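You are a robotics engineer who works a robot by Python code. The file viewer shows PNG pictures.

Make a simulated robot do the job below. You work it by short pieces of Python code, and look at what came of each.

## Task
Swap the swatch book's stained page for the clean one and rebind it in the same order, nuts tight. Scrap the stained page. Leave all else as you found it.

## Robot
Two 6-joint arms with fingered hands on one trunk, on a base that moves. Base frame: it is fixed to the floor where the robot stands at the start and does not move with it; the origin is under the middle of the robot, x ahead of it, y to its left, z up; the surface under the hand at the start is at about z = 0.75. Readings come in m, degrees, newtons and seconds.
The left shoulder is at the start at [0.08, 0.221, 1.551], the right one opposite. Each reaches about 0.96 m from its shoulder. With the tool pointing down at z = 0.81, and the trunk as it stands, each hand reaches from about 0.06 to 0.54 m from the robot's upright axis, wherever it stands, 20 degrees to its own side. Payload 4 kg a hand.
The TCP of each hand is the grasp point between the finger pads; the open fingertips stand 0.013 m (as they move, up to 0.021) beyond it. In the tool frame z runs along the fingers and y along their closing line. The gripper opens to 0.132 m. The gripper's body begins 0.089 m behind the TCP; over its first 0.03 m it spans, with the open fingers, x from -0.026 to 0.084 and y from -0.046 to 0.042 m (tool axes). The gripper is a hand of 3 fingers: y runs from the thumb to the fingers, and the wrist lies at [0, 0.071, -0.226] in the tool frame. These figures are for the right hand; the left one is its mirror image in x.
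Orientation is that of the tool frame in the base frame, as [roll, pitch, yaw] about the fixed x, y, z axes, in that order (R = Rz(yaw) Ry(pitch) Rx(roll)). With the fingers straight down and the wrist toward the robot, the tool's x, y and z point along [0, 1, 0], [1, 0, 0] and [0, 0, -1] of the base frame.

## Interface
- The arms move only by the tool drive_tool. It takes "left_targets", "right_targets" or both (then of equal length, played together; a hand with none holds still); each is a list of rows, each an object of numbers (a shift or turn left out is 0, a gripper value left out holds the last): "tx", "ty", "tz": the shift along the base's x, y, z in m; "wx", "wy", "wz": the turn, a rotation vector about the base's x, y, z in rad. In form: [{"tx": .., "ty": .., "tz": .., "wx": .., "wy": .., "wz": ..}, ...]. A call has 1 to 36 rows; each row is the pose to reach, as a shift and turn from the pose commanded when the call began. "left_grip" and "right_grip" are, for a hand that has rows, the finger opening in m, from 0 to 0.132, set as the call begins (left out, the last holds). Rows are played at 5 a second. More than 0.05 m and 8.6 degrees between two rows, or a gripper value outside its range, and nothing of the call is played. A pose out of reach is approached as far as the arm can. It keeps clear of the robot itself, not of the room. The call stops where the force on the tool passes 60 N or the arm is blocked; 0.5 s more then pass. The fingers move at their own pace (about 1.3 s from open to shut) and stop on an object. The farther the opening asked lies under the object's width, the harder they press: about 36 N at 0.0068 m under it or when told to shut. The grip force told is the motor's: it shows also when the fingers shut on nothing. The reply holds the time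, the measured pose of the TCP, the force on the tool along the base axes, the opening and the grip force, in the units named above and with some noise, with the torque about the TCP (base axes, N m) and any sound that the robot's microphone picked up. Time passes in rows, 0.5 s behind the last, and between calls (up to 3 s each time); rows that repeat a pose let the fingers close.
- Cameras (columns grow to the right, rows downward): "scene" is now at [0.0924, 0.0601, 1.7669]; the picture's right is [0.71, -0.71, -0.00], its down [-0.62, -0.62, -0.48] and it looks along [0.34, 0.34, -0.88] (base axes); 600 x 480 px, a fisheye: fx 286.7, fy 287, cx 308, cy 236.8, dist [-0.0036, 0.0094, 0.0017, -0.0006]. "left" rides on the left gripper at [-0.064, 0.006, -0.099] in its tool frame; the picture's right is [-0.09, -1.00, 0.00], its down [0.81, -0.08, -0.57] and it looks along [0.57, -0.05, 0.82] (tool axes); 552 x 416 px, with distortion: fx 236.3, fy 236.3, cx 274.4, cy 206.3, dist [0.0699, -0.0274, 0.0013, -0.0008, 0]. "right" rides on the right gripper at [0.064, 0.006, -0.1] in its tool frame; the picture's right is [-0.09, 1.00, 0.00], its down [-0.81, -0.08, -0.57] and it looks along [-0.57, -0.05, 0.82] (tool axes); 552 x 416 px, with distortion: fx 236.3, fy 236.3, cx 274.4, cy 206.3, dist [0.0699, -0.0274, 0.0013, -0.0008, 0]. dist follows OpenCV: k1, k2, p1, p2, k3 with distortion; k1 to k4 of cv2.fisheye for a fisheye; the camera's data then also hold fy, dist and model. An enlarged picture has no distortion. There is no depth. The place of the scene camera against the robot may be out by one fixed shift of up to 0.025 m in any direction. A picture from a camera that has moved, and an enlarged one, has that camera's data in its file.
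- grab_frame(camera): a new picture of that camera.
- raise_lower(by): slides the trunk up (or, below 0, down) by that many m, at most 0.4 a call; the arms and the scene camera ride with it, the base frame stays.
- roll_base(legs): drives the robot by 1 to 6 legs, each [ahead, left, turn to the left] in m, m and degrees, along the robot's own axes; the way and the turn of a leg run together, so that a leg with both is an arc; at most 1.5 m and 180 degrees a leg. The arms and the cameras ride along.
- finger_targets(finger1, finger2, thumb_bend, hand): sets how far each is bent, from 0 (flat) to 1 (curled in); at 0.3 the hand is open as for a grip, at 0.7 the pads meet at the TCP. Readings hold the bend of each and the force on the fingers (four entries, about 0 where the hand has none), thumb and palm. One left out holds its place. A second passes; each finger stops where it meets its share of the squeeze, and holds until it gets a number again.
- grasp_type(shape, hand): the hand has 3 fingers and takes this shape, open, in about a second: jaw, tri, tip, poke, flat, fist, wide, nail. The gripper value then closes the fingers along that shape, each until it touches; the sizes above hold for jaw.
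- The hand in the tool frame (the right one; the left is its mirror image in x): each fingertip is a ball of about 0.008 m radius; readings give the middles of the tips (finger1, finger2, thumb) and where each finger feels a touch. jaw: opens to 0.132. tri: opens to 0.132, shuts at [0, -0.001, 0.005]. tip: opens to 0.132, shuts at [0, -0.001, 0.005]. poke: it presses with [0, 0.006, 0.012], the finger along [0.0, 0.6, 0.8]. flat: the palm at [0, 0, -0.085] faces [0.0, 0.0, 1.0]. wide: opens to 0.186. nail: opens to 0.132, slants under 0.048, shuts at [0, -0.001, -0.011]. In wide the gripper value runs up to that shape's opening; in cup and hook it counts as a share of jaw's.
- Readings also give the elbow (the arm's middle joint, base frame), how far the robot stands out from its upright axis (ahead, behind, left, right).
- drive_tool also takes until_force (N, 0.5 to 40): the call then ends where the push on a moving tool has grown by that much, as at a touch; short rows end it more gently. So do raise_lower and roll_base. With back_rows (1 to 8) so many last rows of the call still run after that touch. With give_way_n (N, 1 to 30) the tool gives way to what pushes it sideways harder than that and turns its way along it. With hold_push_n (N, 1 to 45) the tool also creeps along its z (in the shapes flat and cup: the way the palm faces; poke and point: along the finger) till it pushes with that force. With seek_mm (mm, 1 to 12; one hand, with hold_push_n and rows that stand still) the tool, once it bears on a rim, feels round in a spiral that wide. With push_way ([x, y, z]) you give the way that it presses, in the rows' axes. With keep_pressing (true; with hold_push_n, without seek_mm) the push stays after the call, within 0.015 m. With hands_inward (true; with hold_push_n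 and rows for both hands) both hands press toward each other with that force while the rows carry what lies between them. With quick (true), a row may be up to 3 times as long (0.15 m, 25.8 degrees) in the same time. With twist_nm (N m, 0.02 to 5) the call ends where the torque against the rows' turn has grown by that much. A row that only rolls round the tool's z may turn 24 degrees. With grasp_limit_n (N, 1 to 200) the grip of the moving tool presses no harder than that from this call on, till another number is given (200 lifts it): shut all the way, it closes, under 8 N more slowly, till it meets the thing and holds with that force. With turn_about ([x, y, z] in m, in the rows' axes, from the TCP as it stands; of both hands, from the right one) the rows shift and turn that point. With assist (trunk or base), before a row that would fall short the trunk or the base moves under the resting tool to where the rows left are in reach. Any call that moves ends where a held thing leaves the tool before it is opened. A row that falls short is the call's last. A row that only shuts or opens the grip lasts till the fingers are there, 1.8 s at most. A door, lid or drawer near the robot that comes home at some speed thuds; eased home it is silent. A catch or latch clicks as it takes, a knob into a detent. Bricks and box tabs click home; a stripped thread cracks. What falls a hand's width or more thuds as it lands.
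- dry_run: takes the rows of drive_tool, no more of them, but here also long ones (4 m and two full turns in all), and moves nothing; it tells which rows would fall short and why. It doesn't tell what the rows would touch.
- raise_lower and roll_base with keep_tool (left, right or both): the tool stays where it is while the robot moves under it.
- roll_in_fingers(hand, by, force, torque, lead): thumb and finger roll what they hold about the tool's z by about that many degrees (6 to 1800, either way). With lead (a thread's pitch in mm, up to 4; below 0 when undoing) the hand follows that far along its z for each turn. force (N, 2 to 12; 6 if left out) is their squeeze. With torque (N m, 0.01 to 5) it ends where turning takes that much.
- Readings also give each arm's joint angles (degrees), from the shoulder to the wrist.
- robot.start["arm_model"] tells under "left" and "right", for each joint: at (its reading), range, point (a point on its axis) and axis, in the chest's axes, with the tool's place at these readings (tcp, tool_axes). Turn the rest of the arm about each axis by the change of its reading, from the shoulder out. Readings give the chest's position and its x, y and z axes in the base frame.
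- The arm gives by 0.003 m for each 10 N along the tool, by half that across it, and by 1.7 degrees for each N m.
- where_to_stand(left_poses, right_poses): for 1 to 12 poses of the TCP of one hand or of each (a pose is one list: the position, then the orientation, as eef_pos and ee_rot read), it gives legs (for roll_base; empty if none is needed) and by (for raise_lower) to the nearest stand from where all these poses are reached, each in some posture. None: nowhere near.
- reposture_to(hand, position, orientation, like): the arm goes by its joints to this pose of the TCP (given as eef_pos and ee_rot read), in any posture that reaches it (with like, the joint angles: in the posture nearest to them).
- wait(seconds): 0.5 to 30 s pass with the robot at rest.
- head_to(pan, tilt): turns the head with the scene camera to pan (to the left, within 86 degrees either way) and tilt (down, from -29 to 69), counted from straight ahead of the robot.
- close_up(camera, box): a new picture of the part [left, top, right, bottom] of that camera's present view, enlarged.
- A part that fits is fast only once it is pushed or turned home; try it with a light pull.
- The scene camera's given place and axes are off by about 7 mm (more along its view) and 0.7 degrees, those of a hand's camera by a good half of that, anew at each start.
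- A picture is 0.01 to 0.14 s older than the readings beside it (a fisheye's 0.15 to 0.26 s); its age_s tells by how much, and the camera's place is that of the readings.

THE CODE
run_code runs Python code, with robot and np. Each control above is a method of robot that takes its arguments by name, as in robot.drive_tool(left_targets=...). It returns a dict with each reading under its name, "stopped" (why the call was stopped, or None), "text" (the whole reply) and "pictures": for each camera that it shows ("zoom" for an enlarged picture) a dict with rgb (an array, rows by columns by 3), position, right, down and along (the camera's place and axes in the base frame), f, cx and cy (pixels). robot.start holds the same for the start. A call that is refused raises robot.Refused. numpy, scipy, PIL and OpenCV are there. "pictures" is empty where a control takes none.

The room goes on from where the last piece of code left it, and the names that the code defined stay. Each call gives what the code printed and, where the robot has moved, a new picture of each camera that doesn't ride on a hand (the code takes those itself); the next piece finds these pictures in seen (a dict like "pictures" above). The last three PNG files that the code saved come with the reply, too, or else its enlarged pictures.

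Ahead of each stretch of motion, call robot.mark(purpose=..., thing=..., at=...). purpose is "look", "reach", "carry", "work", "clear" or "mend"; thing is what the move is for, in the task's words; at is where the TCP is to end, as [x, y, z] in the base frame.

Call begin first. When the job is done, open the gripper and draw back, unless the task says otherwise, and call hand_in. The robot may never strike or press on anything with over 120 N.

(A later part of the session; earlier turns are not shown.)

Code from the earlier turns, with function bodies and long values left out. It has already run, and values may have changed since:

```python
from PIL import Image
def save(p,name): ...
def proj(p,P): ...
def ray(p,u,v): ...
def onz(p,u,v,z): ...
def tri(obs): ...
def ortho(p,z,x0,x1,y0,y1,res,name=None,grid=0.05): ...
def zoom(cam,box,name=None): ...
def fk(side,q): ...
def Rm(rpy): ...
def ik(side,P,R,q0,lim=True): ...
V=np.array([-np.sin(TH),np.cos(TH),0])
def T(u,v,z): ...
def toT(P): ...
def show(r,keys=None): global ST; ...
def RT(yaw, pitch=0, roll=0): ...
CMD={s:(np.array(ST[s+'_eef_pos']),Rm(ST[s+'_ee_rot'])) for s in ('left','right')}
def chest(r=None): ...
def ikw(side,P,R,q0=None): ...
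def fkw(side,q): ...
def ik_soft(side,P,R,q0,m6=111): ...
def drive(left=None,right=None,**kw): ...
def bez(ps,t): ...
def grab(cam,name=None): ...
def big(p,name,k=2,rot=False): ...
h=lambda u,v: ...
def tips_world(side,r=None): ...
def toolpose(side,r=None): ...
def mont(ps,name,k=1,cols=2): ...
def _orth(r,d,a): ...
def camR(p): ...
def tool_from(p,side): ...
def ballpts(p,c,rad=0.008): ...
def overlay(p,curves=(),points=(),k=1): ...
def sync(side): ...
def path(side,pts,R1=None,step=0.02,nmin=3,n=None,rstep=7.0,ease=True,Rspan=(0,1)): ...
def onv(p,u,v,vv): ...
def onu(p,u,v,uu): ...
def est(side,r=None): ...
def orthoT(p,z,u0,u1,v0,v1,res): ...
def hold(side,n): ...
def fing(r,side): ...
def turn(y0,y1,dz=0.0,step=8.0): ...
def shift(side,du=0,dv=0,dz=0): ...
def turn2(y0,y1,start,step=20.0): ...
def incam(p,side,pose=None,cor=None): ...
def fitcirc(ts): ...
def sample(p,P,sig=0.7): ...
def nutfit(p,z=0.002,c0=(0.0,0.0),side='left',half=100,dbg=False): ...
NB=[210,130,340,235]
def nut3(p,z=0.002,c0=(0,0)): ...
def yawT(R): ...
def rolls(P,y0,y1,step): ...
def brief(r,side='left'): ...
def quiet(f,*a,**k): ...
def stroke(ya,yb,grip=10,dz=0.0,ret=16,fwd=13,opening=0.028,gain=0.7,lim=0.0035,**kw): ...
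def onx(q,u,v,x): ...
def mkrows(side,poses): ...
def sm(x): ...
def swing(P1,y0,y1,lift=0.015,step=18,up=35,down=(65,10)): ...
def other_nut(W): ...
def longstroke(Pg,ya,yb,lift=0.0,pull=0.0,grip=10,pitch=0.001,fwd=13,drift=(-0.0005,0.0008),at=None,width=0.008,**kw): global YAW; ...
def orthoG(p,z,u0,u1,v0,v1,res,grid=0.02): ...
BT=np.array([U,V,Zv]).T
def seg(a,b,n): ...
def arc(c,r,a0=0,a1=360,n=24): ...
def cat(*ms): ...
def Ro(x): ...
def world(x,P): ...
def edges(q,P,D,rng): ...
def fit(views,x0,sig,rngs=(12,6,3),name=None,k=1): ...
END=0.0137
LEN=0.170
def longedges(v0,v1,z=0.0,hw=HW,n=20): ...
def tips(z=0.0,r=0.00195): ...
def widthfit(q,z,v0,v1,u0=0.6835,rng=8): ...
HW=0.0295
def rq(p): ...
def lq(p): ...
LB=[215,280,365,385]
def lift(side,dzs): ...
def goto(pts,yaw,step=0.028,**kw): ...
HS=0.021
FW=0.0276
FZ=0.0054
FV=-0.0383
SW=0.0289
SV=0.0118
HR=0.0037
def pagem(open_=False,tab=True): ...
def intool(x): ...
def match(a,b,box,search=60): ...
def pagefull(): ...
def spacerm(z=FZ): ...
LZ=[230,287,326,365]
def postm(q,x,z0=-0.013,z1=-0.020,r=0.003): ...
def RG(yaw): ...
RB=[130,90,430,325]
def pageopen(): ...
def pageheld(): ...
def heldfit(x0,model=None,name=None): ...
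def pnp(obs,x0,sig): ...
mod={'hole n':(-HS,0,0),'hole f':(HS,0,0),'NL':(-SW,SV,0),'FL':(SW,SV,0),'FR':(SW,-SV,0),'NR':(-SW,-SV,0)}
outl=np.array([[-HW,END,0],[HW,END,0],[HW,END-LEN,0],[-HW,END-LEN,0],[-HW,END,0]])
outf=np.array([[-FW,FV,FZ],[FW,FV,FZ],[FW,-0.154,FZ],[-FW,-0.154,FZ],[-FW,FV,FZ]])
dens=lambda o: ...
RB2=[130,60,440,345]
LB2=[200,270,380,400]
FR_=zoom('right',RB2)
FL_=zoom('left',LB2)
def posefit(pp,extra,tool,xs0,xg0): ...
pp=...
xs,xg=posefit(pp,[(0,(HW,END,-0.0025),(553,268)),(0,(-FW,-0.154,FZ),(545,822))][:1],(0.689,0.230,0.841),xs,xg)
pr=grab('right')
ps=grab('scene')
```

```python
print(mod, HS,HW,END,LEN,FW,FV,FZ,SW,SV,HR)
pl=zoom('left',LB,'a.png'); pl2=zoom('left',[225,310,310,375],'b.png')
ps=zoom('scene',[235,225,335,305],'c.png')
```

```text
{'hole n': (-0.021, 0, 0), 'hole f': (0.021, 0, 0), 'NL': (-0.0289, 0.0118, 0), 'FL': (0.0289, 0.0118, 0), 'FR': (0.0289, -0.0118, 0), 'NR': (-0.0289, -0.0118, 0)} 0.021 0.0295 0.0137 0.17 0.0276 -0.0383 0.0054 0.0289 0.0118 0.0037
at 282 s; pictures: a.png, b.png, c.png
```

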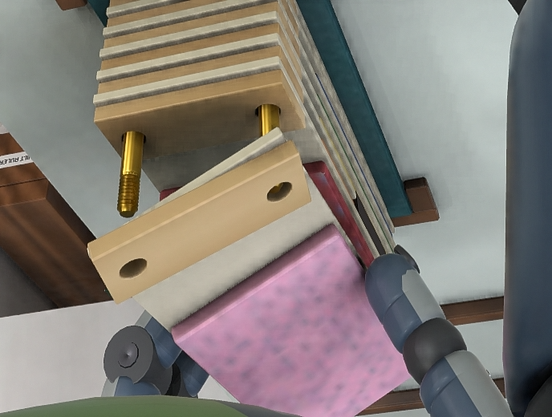

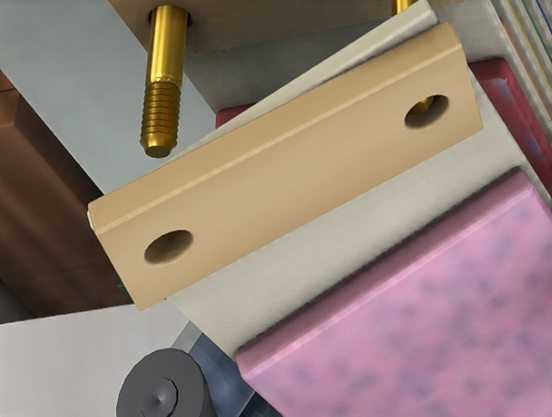

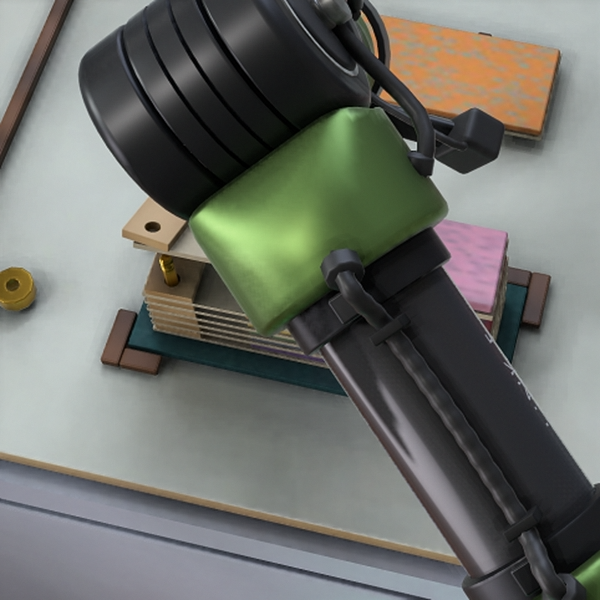

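```python
robot.mark(purpose='mend',thing='pink page',at=[float(x) for x in T(0.690,0.2293,0.833)])
r=drive(right=lift('right',[-0.002,-0.0045,-0.007,-0.007]))
fing(r,'right'); print([toT(x) for x in tips_world('right')])
FL_=zoom('left',LB2); FR_=zoom('right',RB2); big(FL_,'a.png'); big(FR_,'b.png'); zoom('left',[225,300,310,365],'c.png')
```

```text
t 283.5 stopped: None
R T [0.6902 0.2293 0.8342] rot [179.4, -0.3, -80.6] F [-0.5, 0.4, -0.1] M [0.0, -0.01, 0.0] w 0.0473 gf 0.0 q [-49.1, 19.3, 0.0, 90.5, -29.6, -83.1, -133.3]
  tips [[0.0126, 0.0322, 0.005], [-0.0123, 0.0318, 0.005], [0.0001, -0.0338, 0.0056]] ff [0.2, 0.0, 0.0, 0.1, 0.3, 0.0] touch [None, None, [0.0005, -0.0245, 0.0045]] meanF None {}
[array([0.6578, 0.217 , 0.8296]), array([0.6585, 0.2419, 0.8295]), array([0.7239, 0.2288, 0.8282])]
at 284 s; pictures: scene, a.png, b.png, c.png
```

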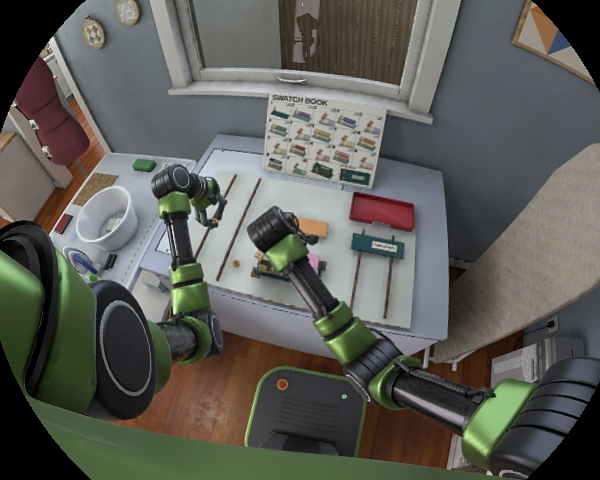

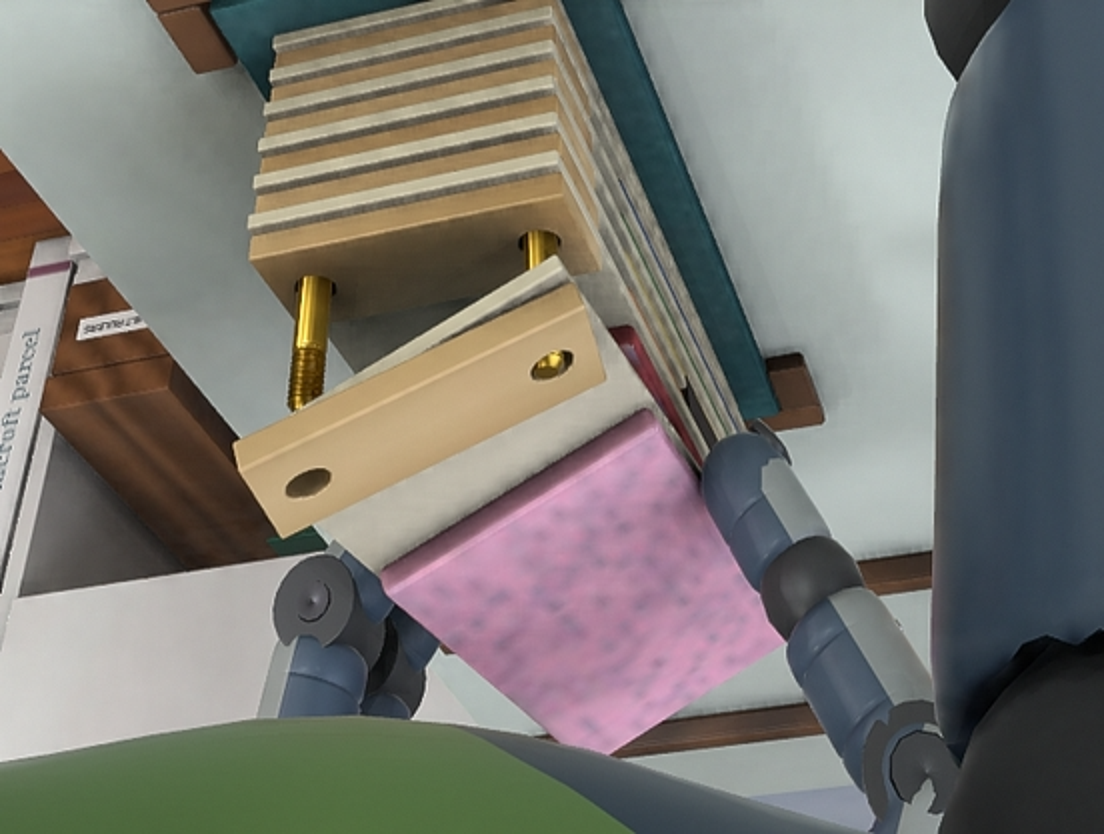

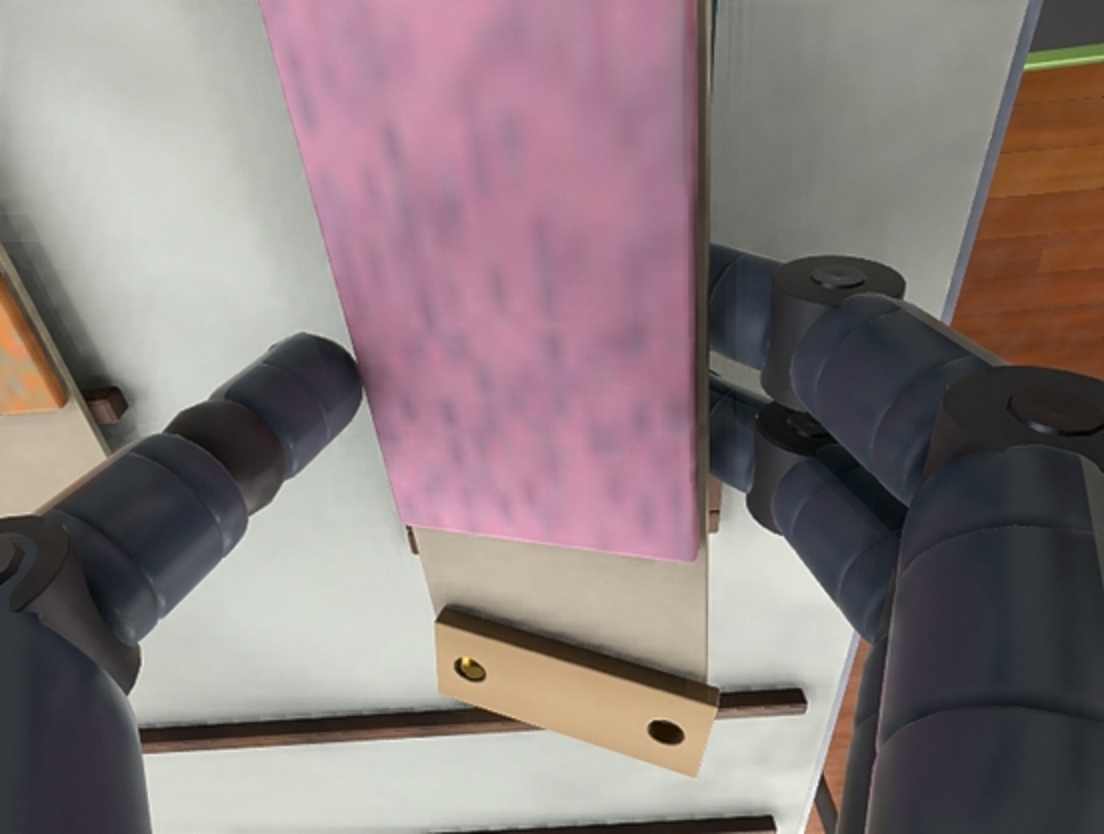

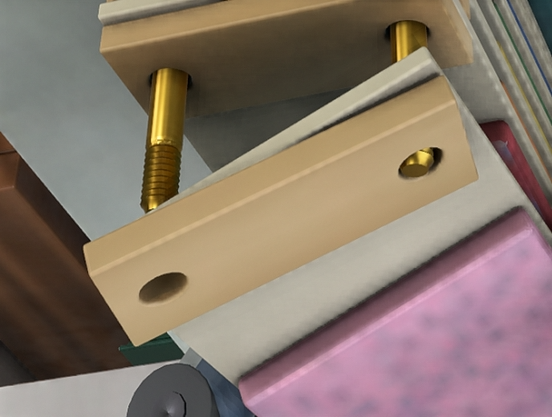

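```python
pp={'hole n':((308,483),(666,732)),'hole f':((551,364),(470,668)),'NL':((240,468),(695,776)),'FL':((583,312),(437,693)),'FR':((606,378),(437,621)),'NR':((281,537),(714,706)),
'fab far':((656,420),(408,525)),'fab near':((387,586),(696,560))}
xs,xg=posefit(pp,[(0,(HW,END,-0.0025),(557,256)),(0,(HW,END,0),(567,272))],(0.690,0.2293,0.8335),xs,xg)
```

```text
spacer [ 0.6849  0.3015  0.8431  2.719  19.5401 -7.6717] 2.8475154607283457
page [ 0.6841  0.2997  0.8385  9.1293 19.4329  3.6028] 2.457754463848687
   near hole bottom [0.6635 0.2988 0.8431]
   far hole bottom [0.7031 0.3013 0.8291]
   near right [0.657  0.1438 0.8226]
   far right [0.7125 0.1472 0.8029]
   near@F2 [0.6561 0.2409 0.8373]
   near@F1 [0.6563 0.2152 0.8334]
   far@thumb [0.7117 0.2326 0.8158]
at 284 s; pictures: a.png
```

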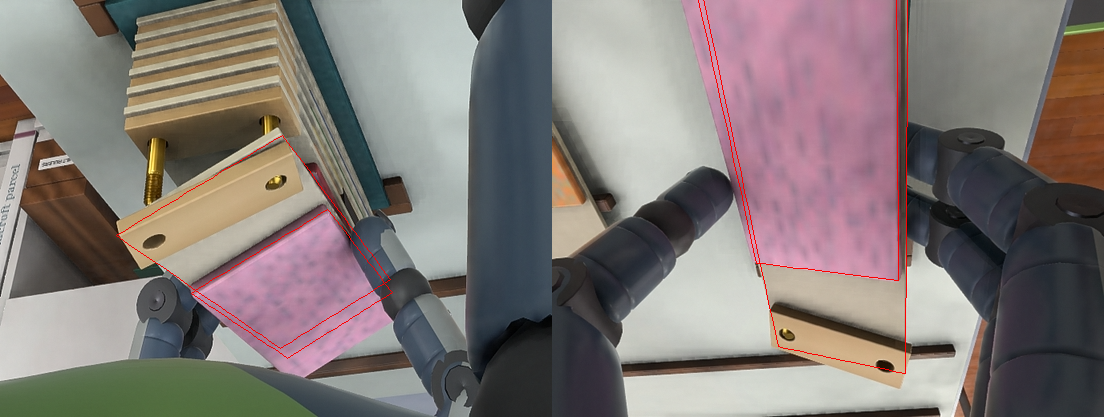

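```python
print(outf, outl)
FE=outf[:,1].min()
xs,xg=posefit(pp,[(0,(HW,END,-0.0025),(557,256)),(0,(HW,END,0),(567,272)),(0,(-FW+0.0004,FE+0.0004,FZ),(607,752))],(0.690,0.2293,0.8335),xs,xg)
big({'rgb':np.array(Image.open('a.png'))},'a.png')
```

```text
[[-0.0276 -0.0383  0.0054]
 [ 0.0276 -0.0383  0.0054]
 [ 0.0276 -0.154   0.0054]
 [-0.0276 -0.154   0.0054]
 [-0.0276 -0.0383  0.0054]] [[-0.0295  0.0137  0.    ]
 [ 0.0295  0.0137  0.    ]
 [ 0.0295 -0.1563  0.    ]
 [-0.0295 -0.1563  0.    ]
 [-0.0295  0.0137  0.    ]]
spacer [ 0.6849  0.3015  0.8431  2.7192 19.5401 -7.6716] 2.847544836047973
page [ 0.6835  0.2986  0.8373  6.0049 18.3901  4.3553] 5.034767879724484
   near hole bottom [0.6628 0.2973 0.8415]
   far hole bottom [0.7026 0.3003 0.8283]
   near right [0.6615 0.1413 0.8287]
   far right [0.7173 0.1456 0.8101]
   near@F2 [0.6573 0.239  0.8385]
   near@F1 [0.6584 0.2132 0.8359]
   far@thumb [0.7136 0.2314 0.8187]
at 284 s; pictures: none, as the robot has not moved
```

View a.png

```text
The path a.png is not an absolute path, it should start with `/`. Maybe you meant /a.png?
```

```python
ql=lq(FL_); qr=incam(FR_,'right',(T(0.690,0.2293,0.8335),CMD['right'][1]))
mont([overlay(q,[proj(q,world(xg,dens(o))) for o in (outl,outf)]) for q in (ql,qr)],'o1.png')
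p=grab('right'); big(p,'o2.png')
zoom('left',[290,320,380,388],'o3.png')
```

```text
at 284 s; pictures: o1.png, o2.png, o3.png
```

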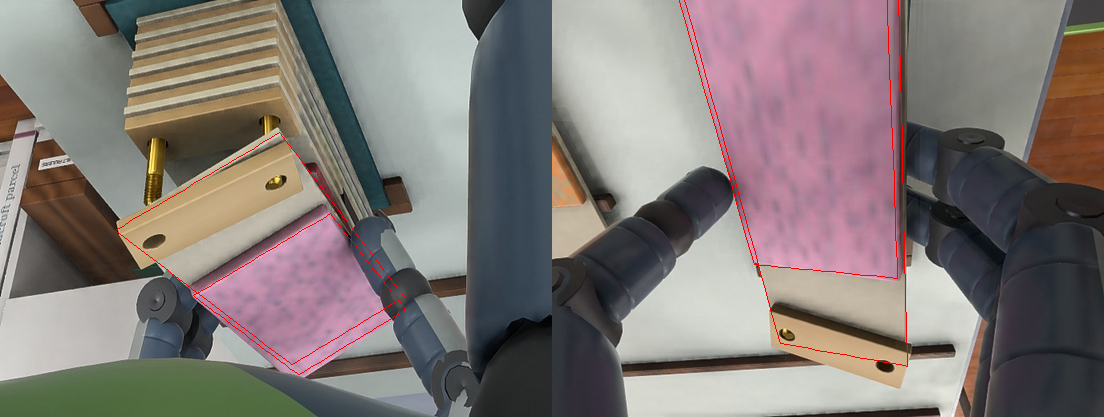

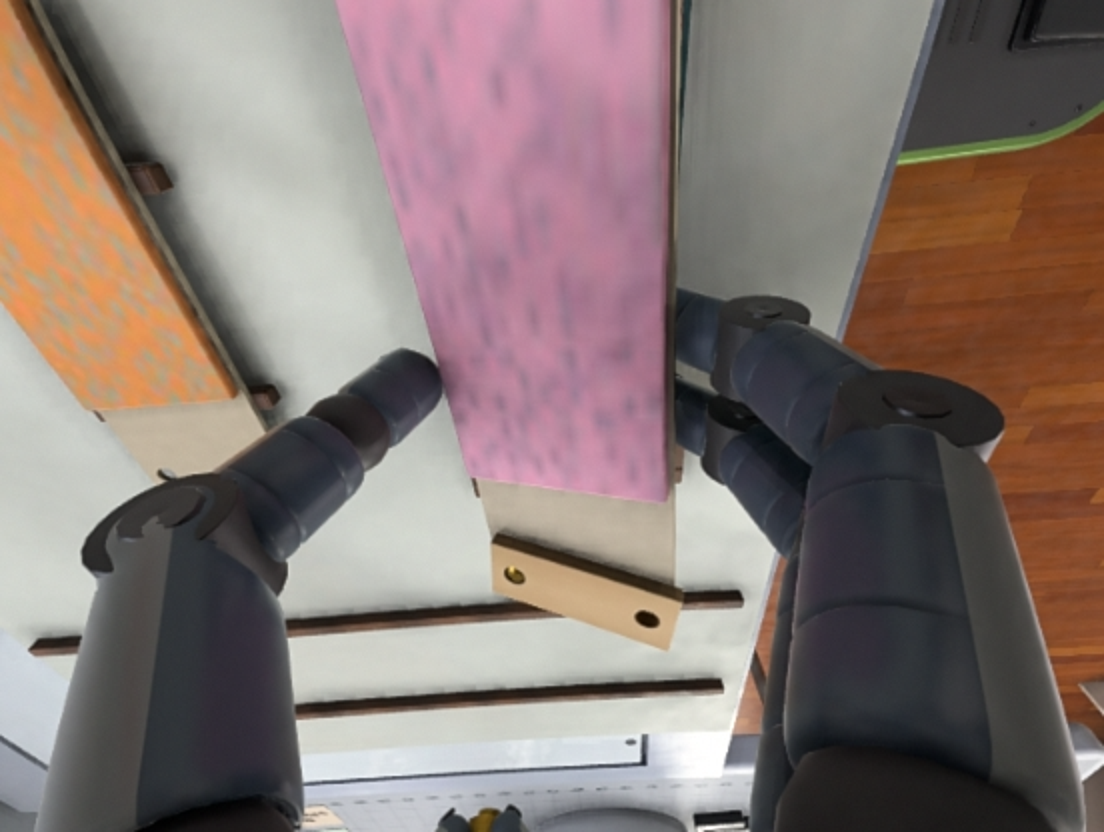

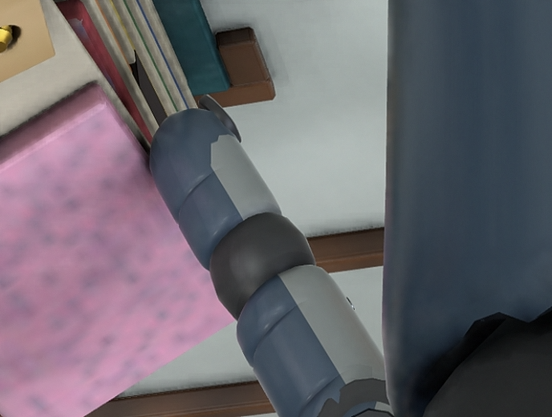

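```python
def line3(q1,a1,b1,q2,a2,b2):
    n1=np.cross(ray(q1,*h(*a1)),ray(q1,*h(*b1))); n2=np.cross(ray(q2,*h(*a2)),ray(q2,*h(*b2))); d=np.cross(n1,n2); d/=np.linalg.norm(d); return BT.T@d*np.sign(d@V), n2/np.linalg.norm(n2)
for k in ('fab far','fab near','hole n','hole f','NL','NR','FL','FR'):
    X,e=tri([(ql,*h(*pp[k][0])),(qr,*h(*pp[k][1]))]); print(k,toT(X),e)
d,n2=line3(ql,(387,586),(607,752),qr,(696,560),(698,0)); print('near edge dir',d,np.degrees(np.arcsin(d[2])),np.degrees(np.arctan2(-d[0],d[1])))
dd=ray(ql,*h(607,752)); t=((qr['position']-ql['position'])@n2)/(dd@n2); print('near right corner',toT(ql['position']+t*dd))
print(toT(ql['position']),toT(qr['position']))
big(FL_,'a.png'); 
p=zoom('left',[240,335,345,414]); big(p,'b.png')
```

```text
fab far [0.7124 0.2623 0.8285] [array([0.5, 0. ]), array([0.4, 0. ])]
fab near [0.6604 0.259  0.8468] [array([-1.4,  0.8]), array([-1.5, -0.6])]
hole n [0.6653 0.3042 0.8504] [array([-1. ,  0.6]), array([-0.8, -0.4])]
hole f [0.7046 0.2989 0.8358] [array([ 1.6, -0.2]), array([1.2, 0.2])]
NL [0.6597 0.3167 0.853 ] [array([-1.5,  1. ]), array([-1.1, -0.6])]
NR [0.6565 0.2935 0.8524] [array([-0.4,  0.3]), array([-0.3, -0.2])]
FL [0.7134 0.309  0.8344] [array([ 2.7, -0.2]), array([1.9, 0.2])]
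FR [0.7101 0.2863 0.8327] [array([ 1.1, -0.1]), array([0.9, 0.1])]
near edge dir [-0.0089  0.9921  0.125 ] 7.179381198099708 0.5152935897327053
near right corner [0.6609 0.1176 0.8279]
[0.7671 0.5196 0.9615] [0.6816 0.1692 0.9325]
at 284 s; pictures: a.png, b.png
```

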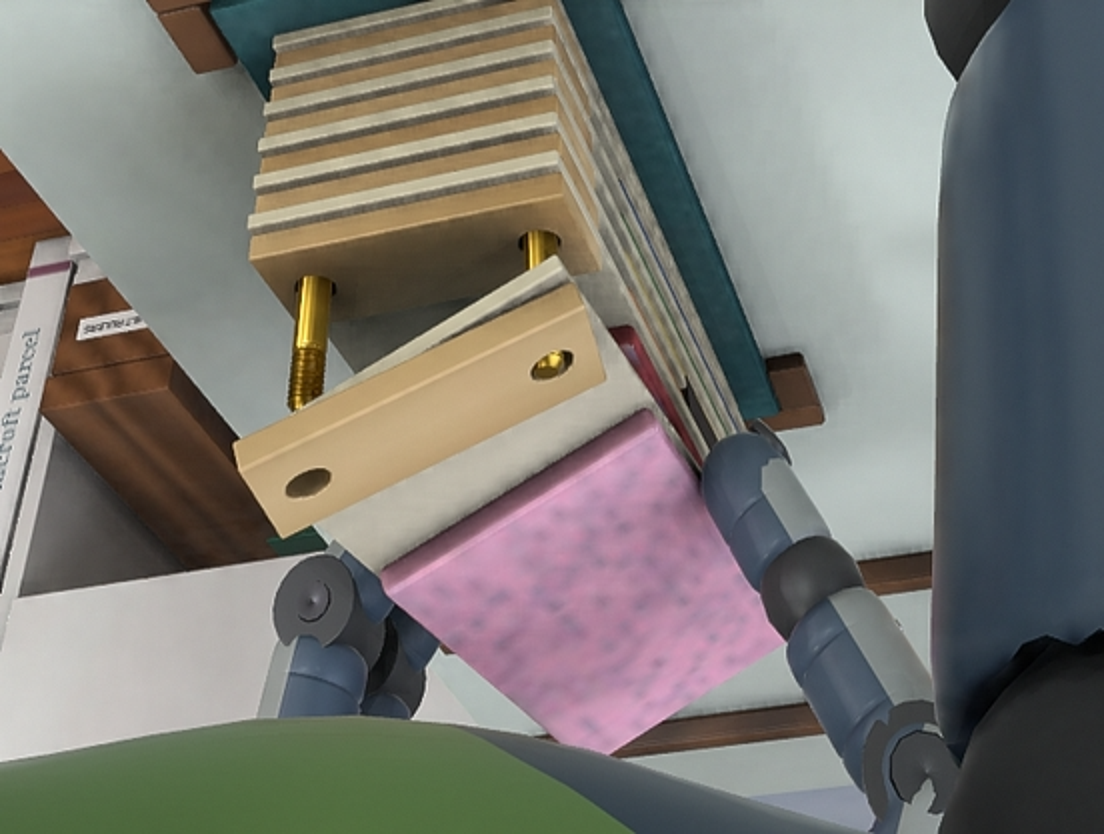

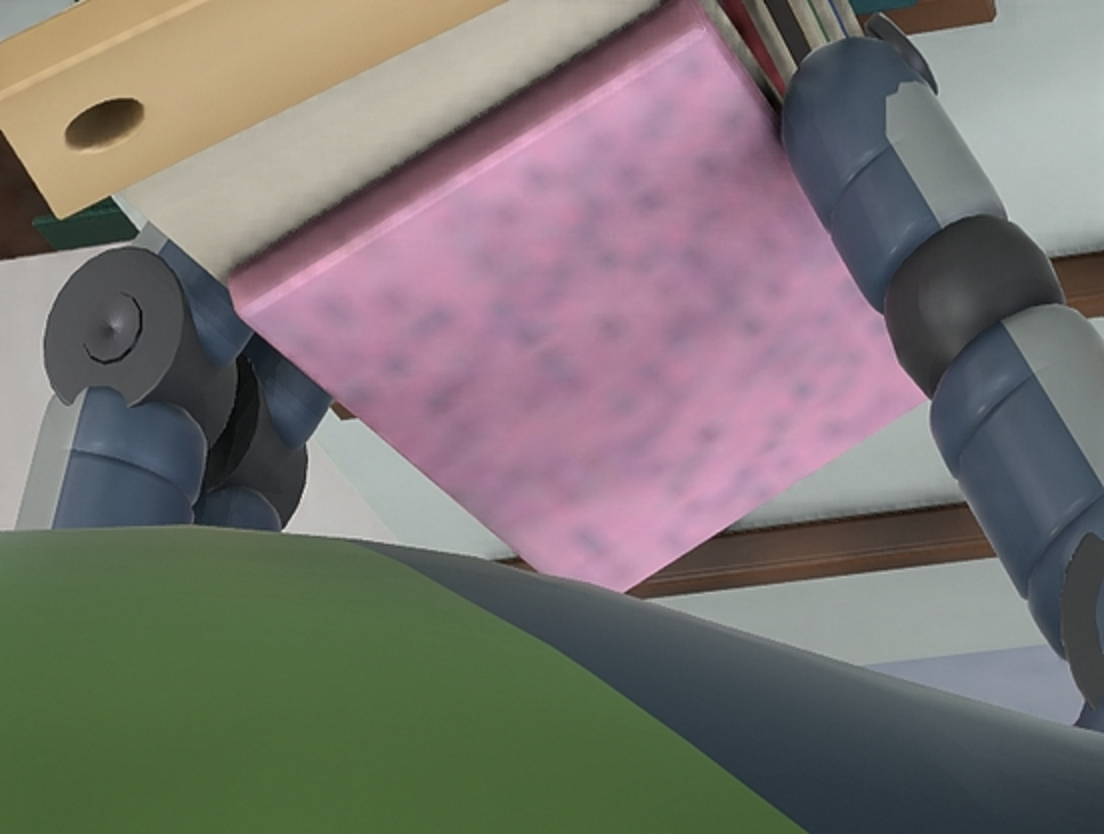

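```python
r=drive(right=lift('right',[-0.0005,-0.0015,-0.003,-0.003]),right_grip=0.055)
fing(r,'right'); print([toT(x) for x in tips_world('right')])
FL_=zoom('left',LB2); FR_=zoom('right',RB2); big(FL_,'a.png'); big(FR_,'b.png'); zoom('left',[225,300,310,365],'c.png')
```

```text
t 284.9 stopped: None
R T [0.6906 0.2299 0.8313] rot [179.4, -0.2, -80.6] F [0.6, -0.2, -0.4] M [0.03, -0.02, -0.01] w 0.0555 gf 0.0 q [-49.1, 19.2, 0.0, 90.1, -29.7, -82.7, -133.0]
  tips [[0.012, 0.0349, 0.0051], [-0.0132, 0.0358, 0.0054], [0.0001, -0.0369, 0.0035]] ff [0.0, 0.0, 0.0, 0.1, 0.0, 0.0] touch None meanF None {}
[array([0.6555, 0.2182, 0.8266]), array([0.6549, 0.2434, 0.8262]), array([0.7275, 0.2294, 0.8274])]
at 285 s; pictures: scene, a.png, b.png, c.png
```

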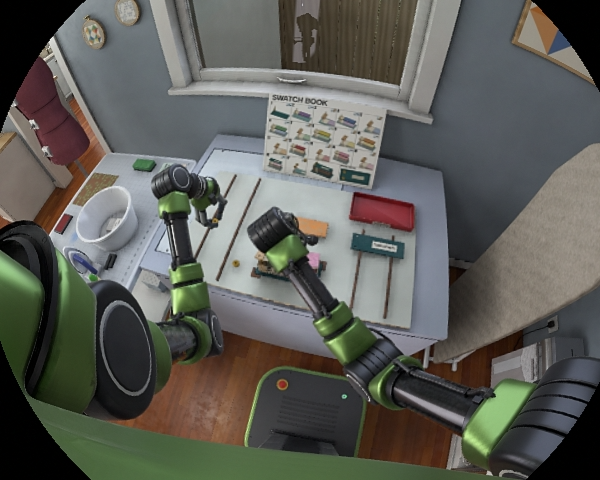

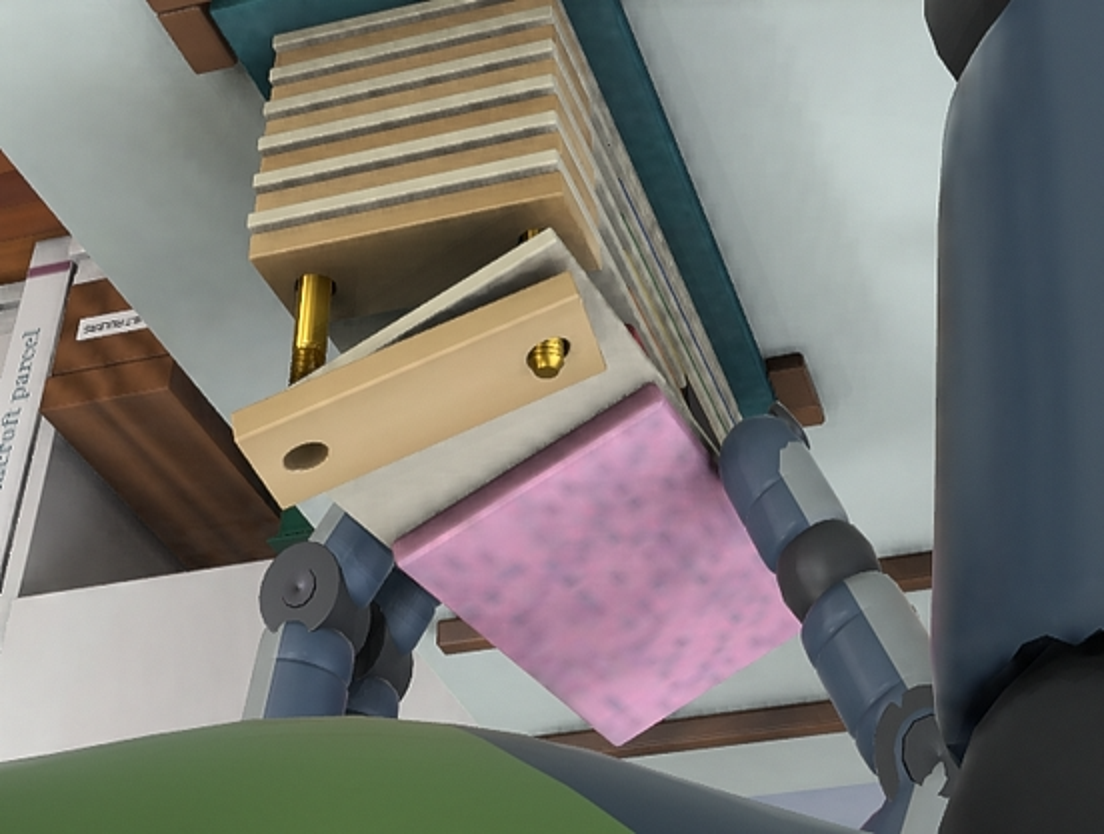

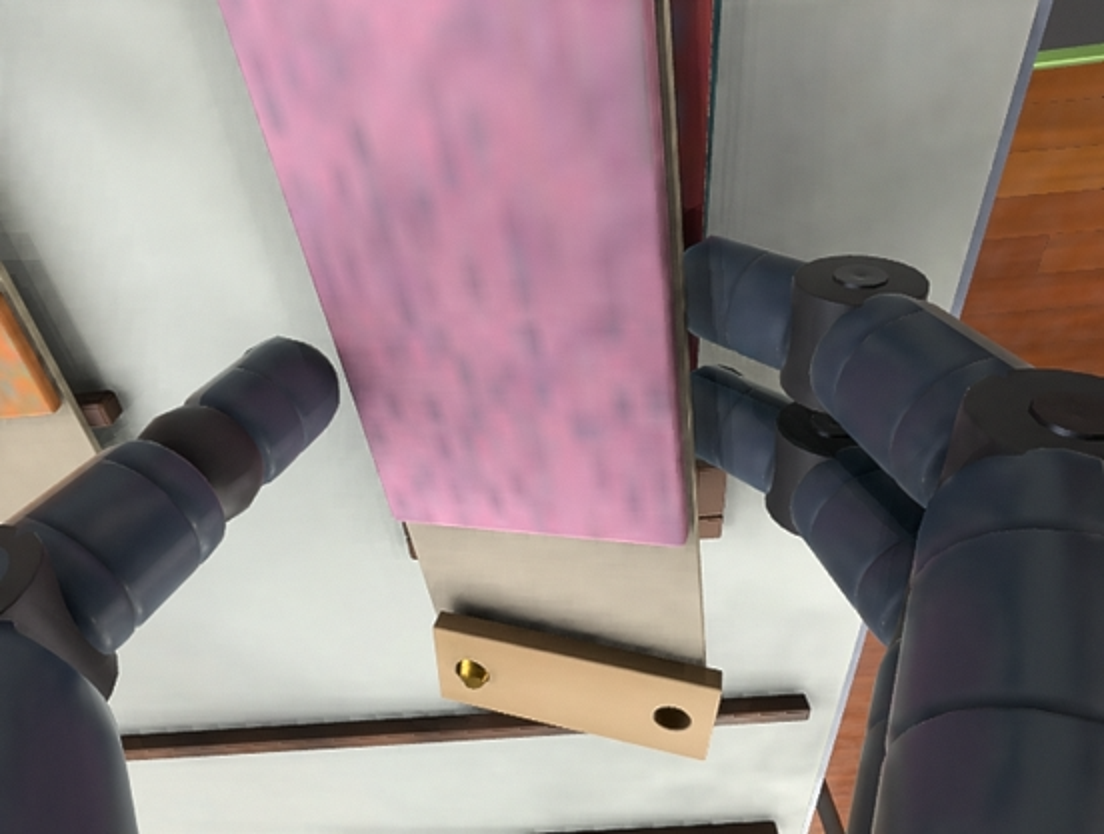

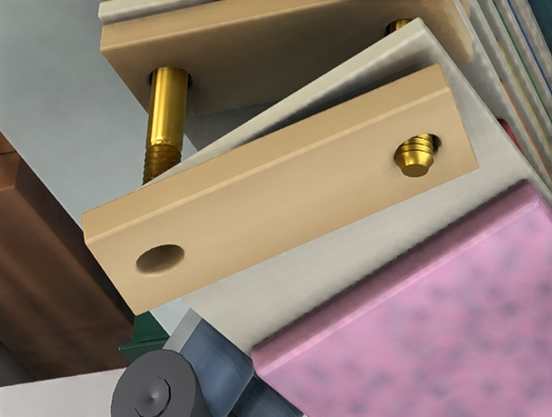

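```python
pp={'hole n':((306,456),(672,717)),'hole f':((548,356),(471,673)),'NL':((238,441),(706,758)),'FL':((579,293),(441,697)),'FR':((605,371),(434,627)),'NR':((282,510),(721,686)),
'fab far':((661,392),(392,520)),'fab near':((397,562),(684,544))}
xs,xg=posefit(pp,[(0,(HW,END,-0.0025),(549,229)),(0,(HW,END,0),(560,245)),(0,(-FW+0.0004,FE+0.0004,FZ),(618,746))],(0.6903,0.2295,0.8307),xs,xg)
ql=lq(FL_); qr=incam(FR_,'right',(T(0.6903,0.2295,0.8307),CMD['right'][1]))
for k in ('fab far','fab near','hole n','hole f'):
    X,e=tri([(ql,*h(*pp[k][0])),(qr,*h(*pp[k][1]))]); print(k,toT(X),e)
zoom('scene',[240,235,330,295],'b.png')
```

```text
spacer [ 0.684   0.3007  0.8397  1.1674 15.5989 -5.0484] 2.6816505869801404
page [ 0.6836  0.2976  0.8321  4.5743 18.3033  5.3732] 7.119865294690726
   near hole bottom [0.663  0.2959 0.8364]
   far hole bottom [0.7027 0.2996 0.8232]
   near right [0.6657 0.1396 0.8272]
   far right [0.7214 0.1449 0.8087]
   near@F2 [0.6589 0.2374 0.8346]
   near@F1 [0.6607 0.2115 0.8327]
   far@thumb [0.7155 0.2307 0.8152]
fab far [0.715  0.2624 0.8241] [array([3.6, 0.2]), array([3.2, 0.1])]
fab near [0.662  0.2572 0.8423] [array([-0.,  0.]), array([-0., -0.])]
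hole n [0.664  0.3028 0.8454] [array([-0.8,  0.4]), array([-0.6, -0.3])]
hole f [0.7044 0.299  0.8344] [array([ 2.2, -0.3]), array([1.7, 0.2])]
at 285 s; pictures: a.png, b.png
```

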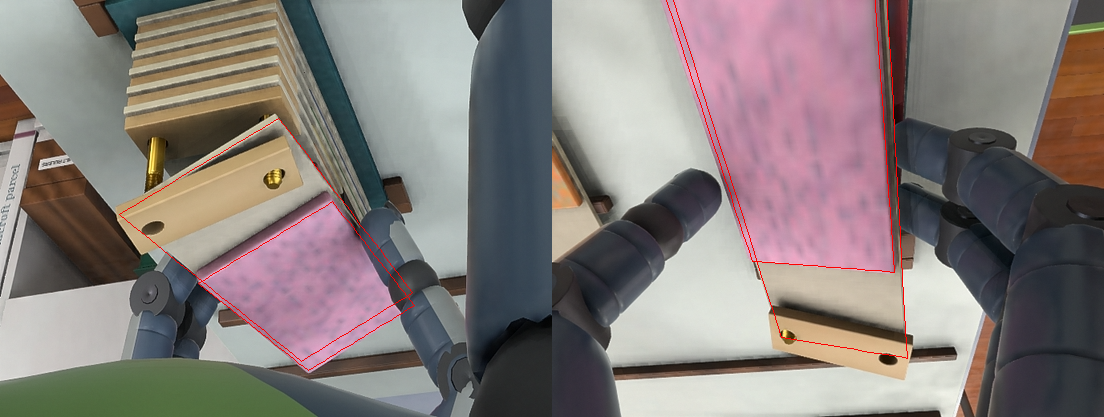

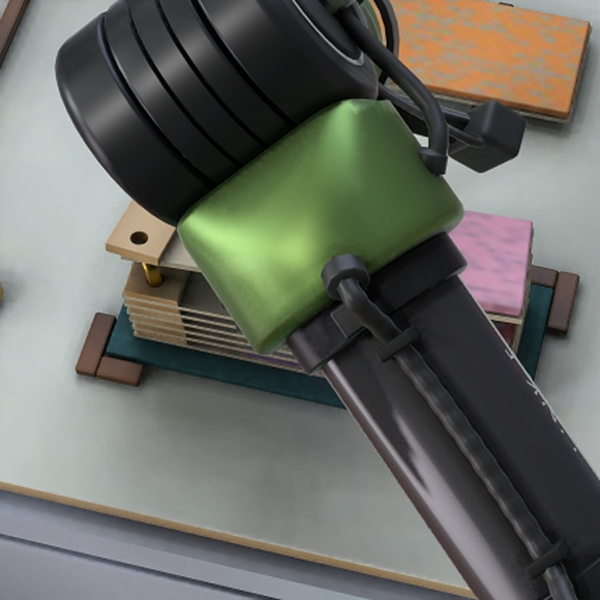

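```python
robot.mark(purpose='mend',thing='pink page',at=[float(x) for x in T(0.6765,0.2293,0.8205)])
R_=CMD['right'][1]
pts=[(0.6895,0.2293,0.830),(0.688,0.2293,0.828),(0.6855,0.2293,0.8235),(0.6835,0.2293,0.8207),(0.681,0.2293,0.8205),(0.6785,0.2293,0.8205),(0.6765,0.2293,0.8205),(0.6765,0.2293,0.8205)]
r=drive(right=[(T(*p),R_) for p in pts],right_grip=0.070)
fing(r,'right'); print([toT(x) for x in tips_world('right')])
FL_=zoom('left',LB2); FR_=zoom('right',RB2); big(FL_,'a.png'); big(FR_,'b.png'); zoom('left',[225,300,310,365],'c.png')
```

```text
t 287.1 stopped: None
R T [0.6784 0.2287 0.8205] rot [179.4, -0.2, -80.6] F [0.2, 0.1, 0.1] M [0.01, 0.01, 0.01] w 0.0699 gf 0.1 q [-50.3, 17.5, 0.0, 90.8, -30.2, -82.4, -131.6]
  tips [[0.0116, 0.0429, 0.0055], [-0.0123, 0.0435, 0.0053], [-0.0004, -0.0443, 0.0043]] ff [0.1, 0.0, 0.0, 0.1, 0.2, 0.0] touch [None, None, [-0.0001, -0.036, 0.0005]] meanF None {}
[array([0.6353, 0.2175, 0.8155]), array([0.635 , 0.2414, 0.8156]), array([0.7227, 0.2286, 0.8157])]
at 287 s; pictures: scene, a.png, b.png, c.png
```

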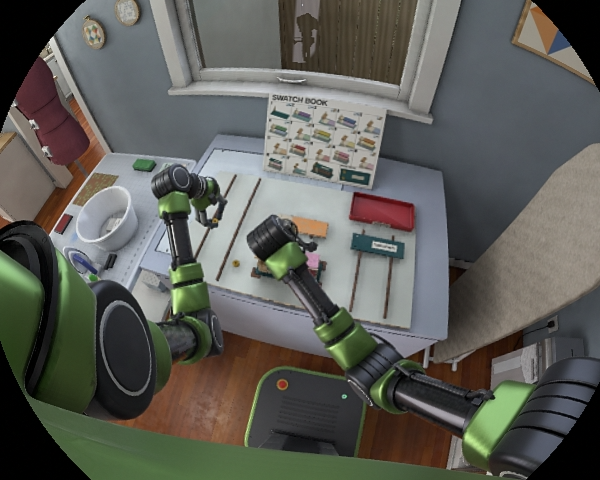

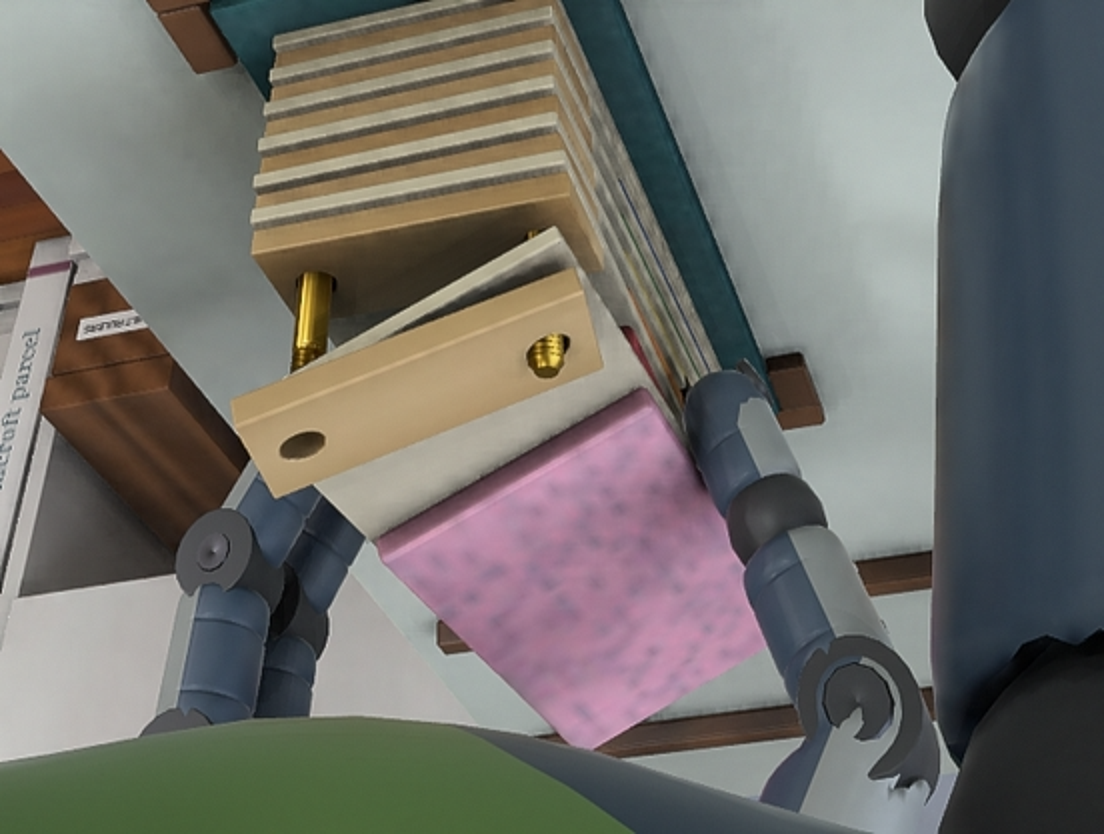

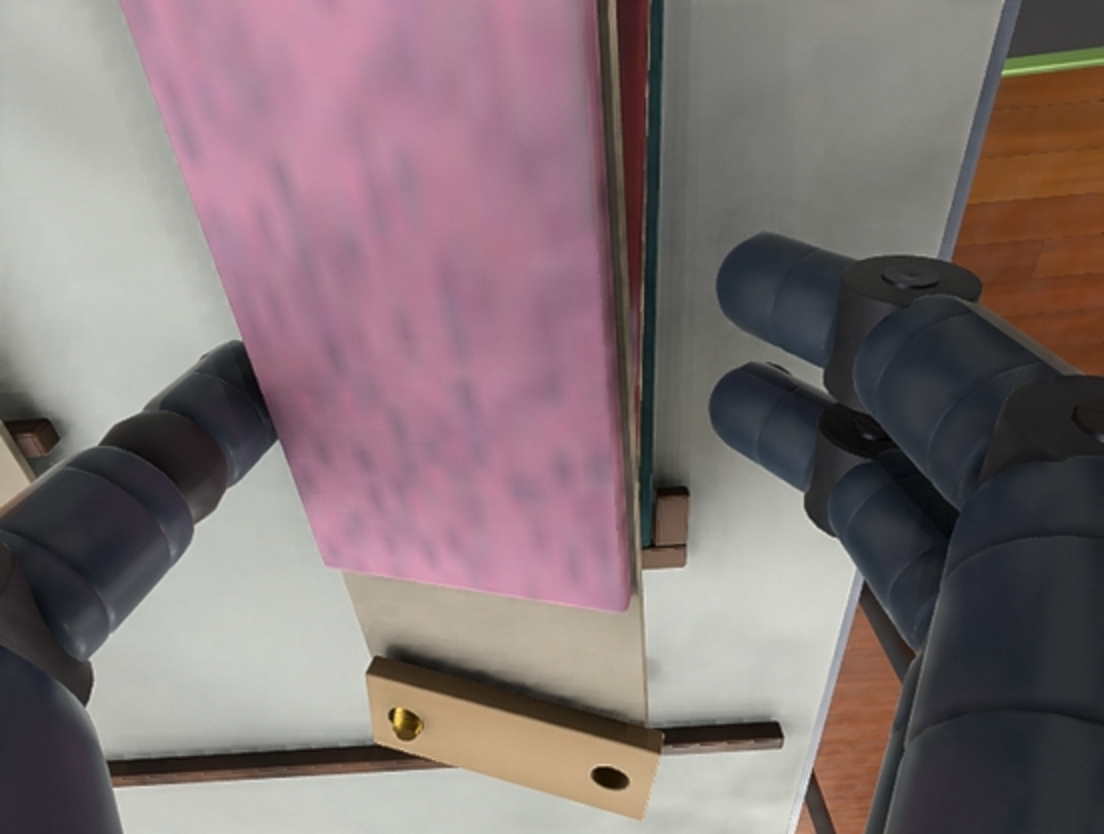

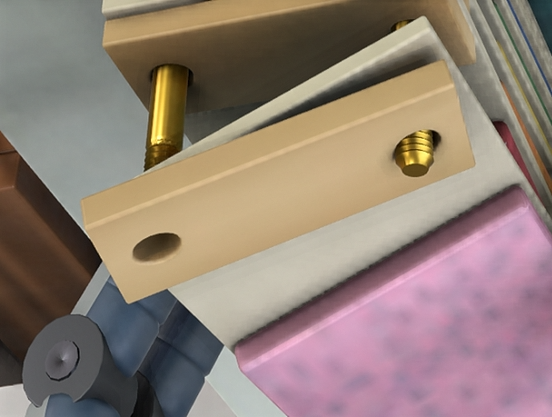

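```python
pp={'hole n':((302,445),(609,777)),'hole f':((547,353),(405,723)),'NL':((234,428),(642,820)),'FL':((582,288),(373,744)),'FR':((603,368),(367,675)),'NR':((277,498),(662,750)),
'fab far':((647,396),(327,567)),'fab near':((383,560),(627,611))}
tl=(0.6780,0.2290,0.8205)
xs,xg=posefit(pp,[(0,(HW,END,-0.0025),(555,227)),(0,(HW,END,0),(565,242)),(0,(-FW+0.0004,FE+0.0004,FZ),(586,754))],tl,xs,xg)
ql=lq(FL_); qr=incam(FR_,'right',(T(*tl),CMD['right'][1]))
for k in ('fab far','fab near','hole n','hole f'):
    X,e=tri([(ql,*h(*pp[k][0])),(qr,*h(*pp[k][1]))]); print(k,toT(X),e)
zoom('scene',[245,250,285,285],'b.png')
```

```text
spacer [ 0.6849  0.3027  0.8395  1.2316 15.515  -8.0059] 3.7624563092464314
page [ 0.6839  0.2993  0.8323  4.0736 18.4495  2.584 ] 6.7173636167531185
   near hole bottom [0.6632 0.2985 0.8366]
   far hole bottom [0.703  0.3003 0.8233]
   near right [0.6587 0.1422 0.8287]
   far right [0.7146 0.1447 0.8101]
   near@F2 [0.6565 0.2403 0.8354]
   near@F1 [0.657  0.2143 0.8336]
   far@thumb [0.7126 0.2308 0.8159]
fab far [0.713  0.2627 0.8248] [array([5.4, 0.7]), array([5.2, 0. ])]
fab near [0.6607 0.2601 0.8428] [array([ 0.6, -0.3]), array([0.6, 0.2])]
hole n [0.6652 0.306  0.8451] [array([ 1. , -0.5]), array([0.8, 0.4])]
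hole f [0.705  0.2996 0.8344] [array([ 3.9, -0.2]), array([3.1, 0.3])]
at 287 s; pictures: a.png, b.png
```

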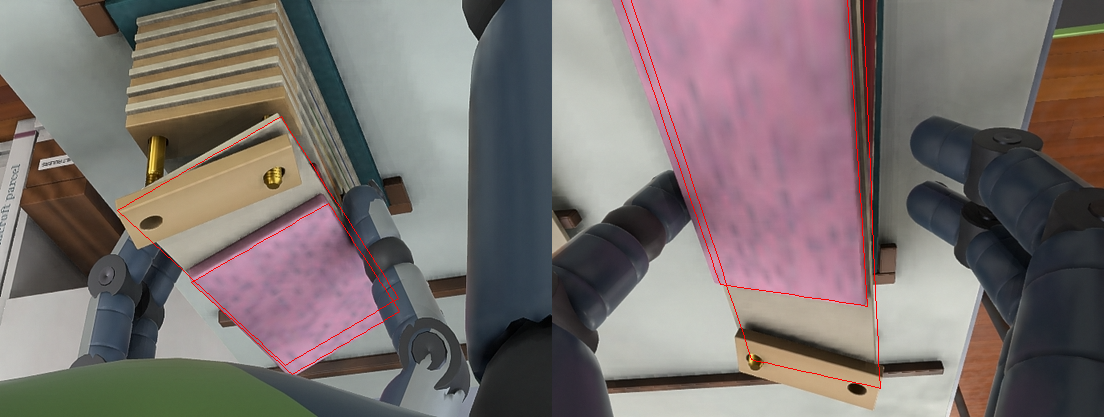

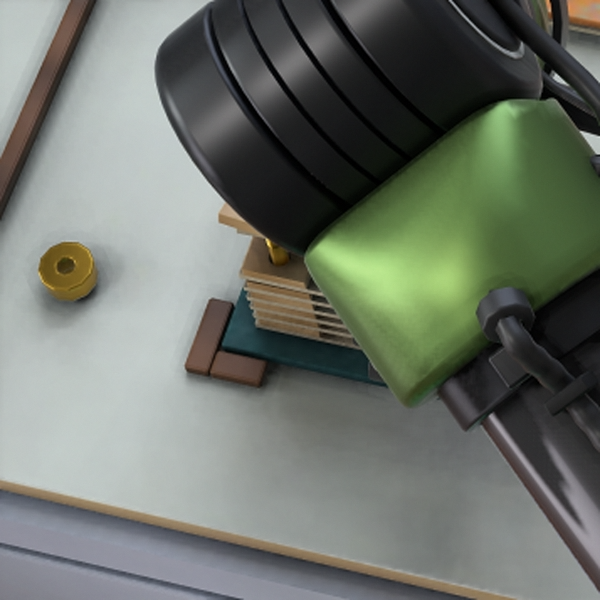

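```python
pts=[(0.6755,0.2293,0.8207),(0.6745,0.2293,0.8211),(0.6735,0.2293,0.8215),(0.6735,0.2293,0.8215)]
r=drive(right=[(T(*p),R_) for p in pts])
fing(r,'right'); print([toT(x) for x in tips_world('right')])
FL_=zoom('left',LB2); FR_=zoom('right',RB2); big(FL_,'a.png'); big(FR_,'b.png'); zoom('left',[225,300,310,365],'c.png')
```

```text
t 288.0 stopped: None
R T [0.6747 0.2286 0.8218] rot [179.4, -0.2, -80.6] F [0.8, 0.6, 0.3] M [0.01, 0.03, -0.02] w 0.0699 gf 0.1 q [-50.4, 17.3, 0.0, 91.2, -30.3, -82.6, -131.6]
  tips [[0.0116, 0.0429, 0.0055], [-0.0123, 0.0435, 0.0053], [-0.0004, -0.0443, 0.0043]] ff [0.0, 0.0, 0.0, 0.1, 0.4, 0.0] touch [None, None, [0.0003, -0.036, -0.0002]] meanF None {}
[array([0.6317, 0.2174, 0.8168]), array([0.6313, 0.2413, 0.8169]), array([0.719 , 0.2285, 0.817 ])]
at 288 s; pictures: scene, a.png, b.png, c.png
```

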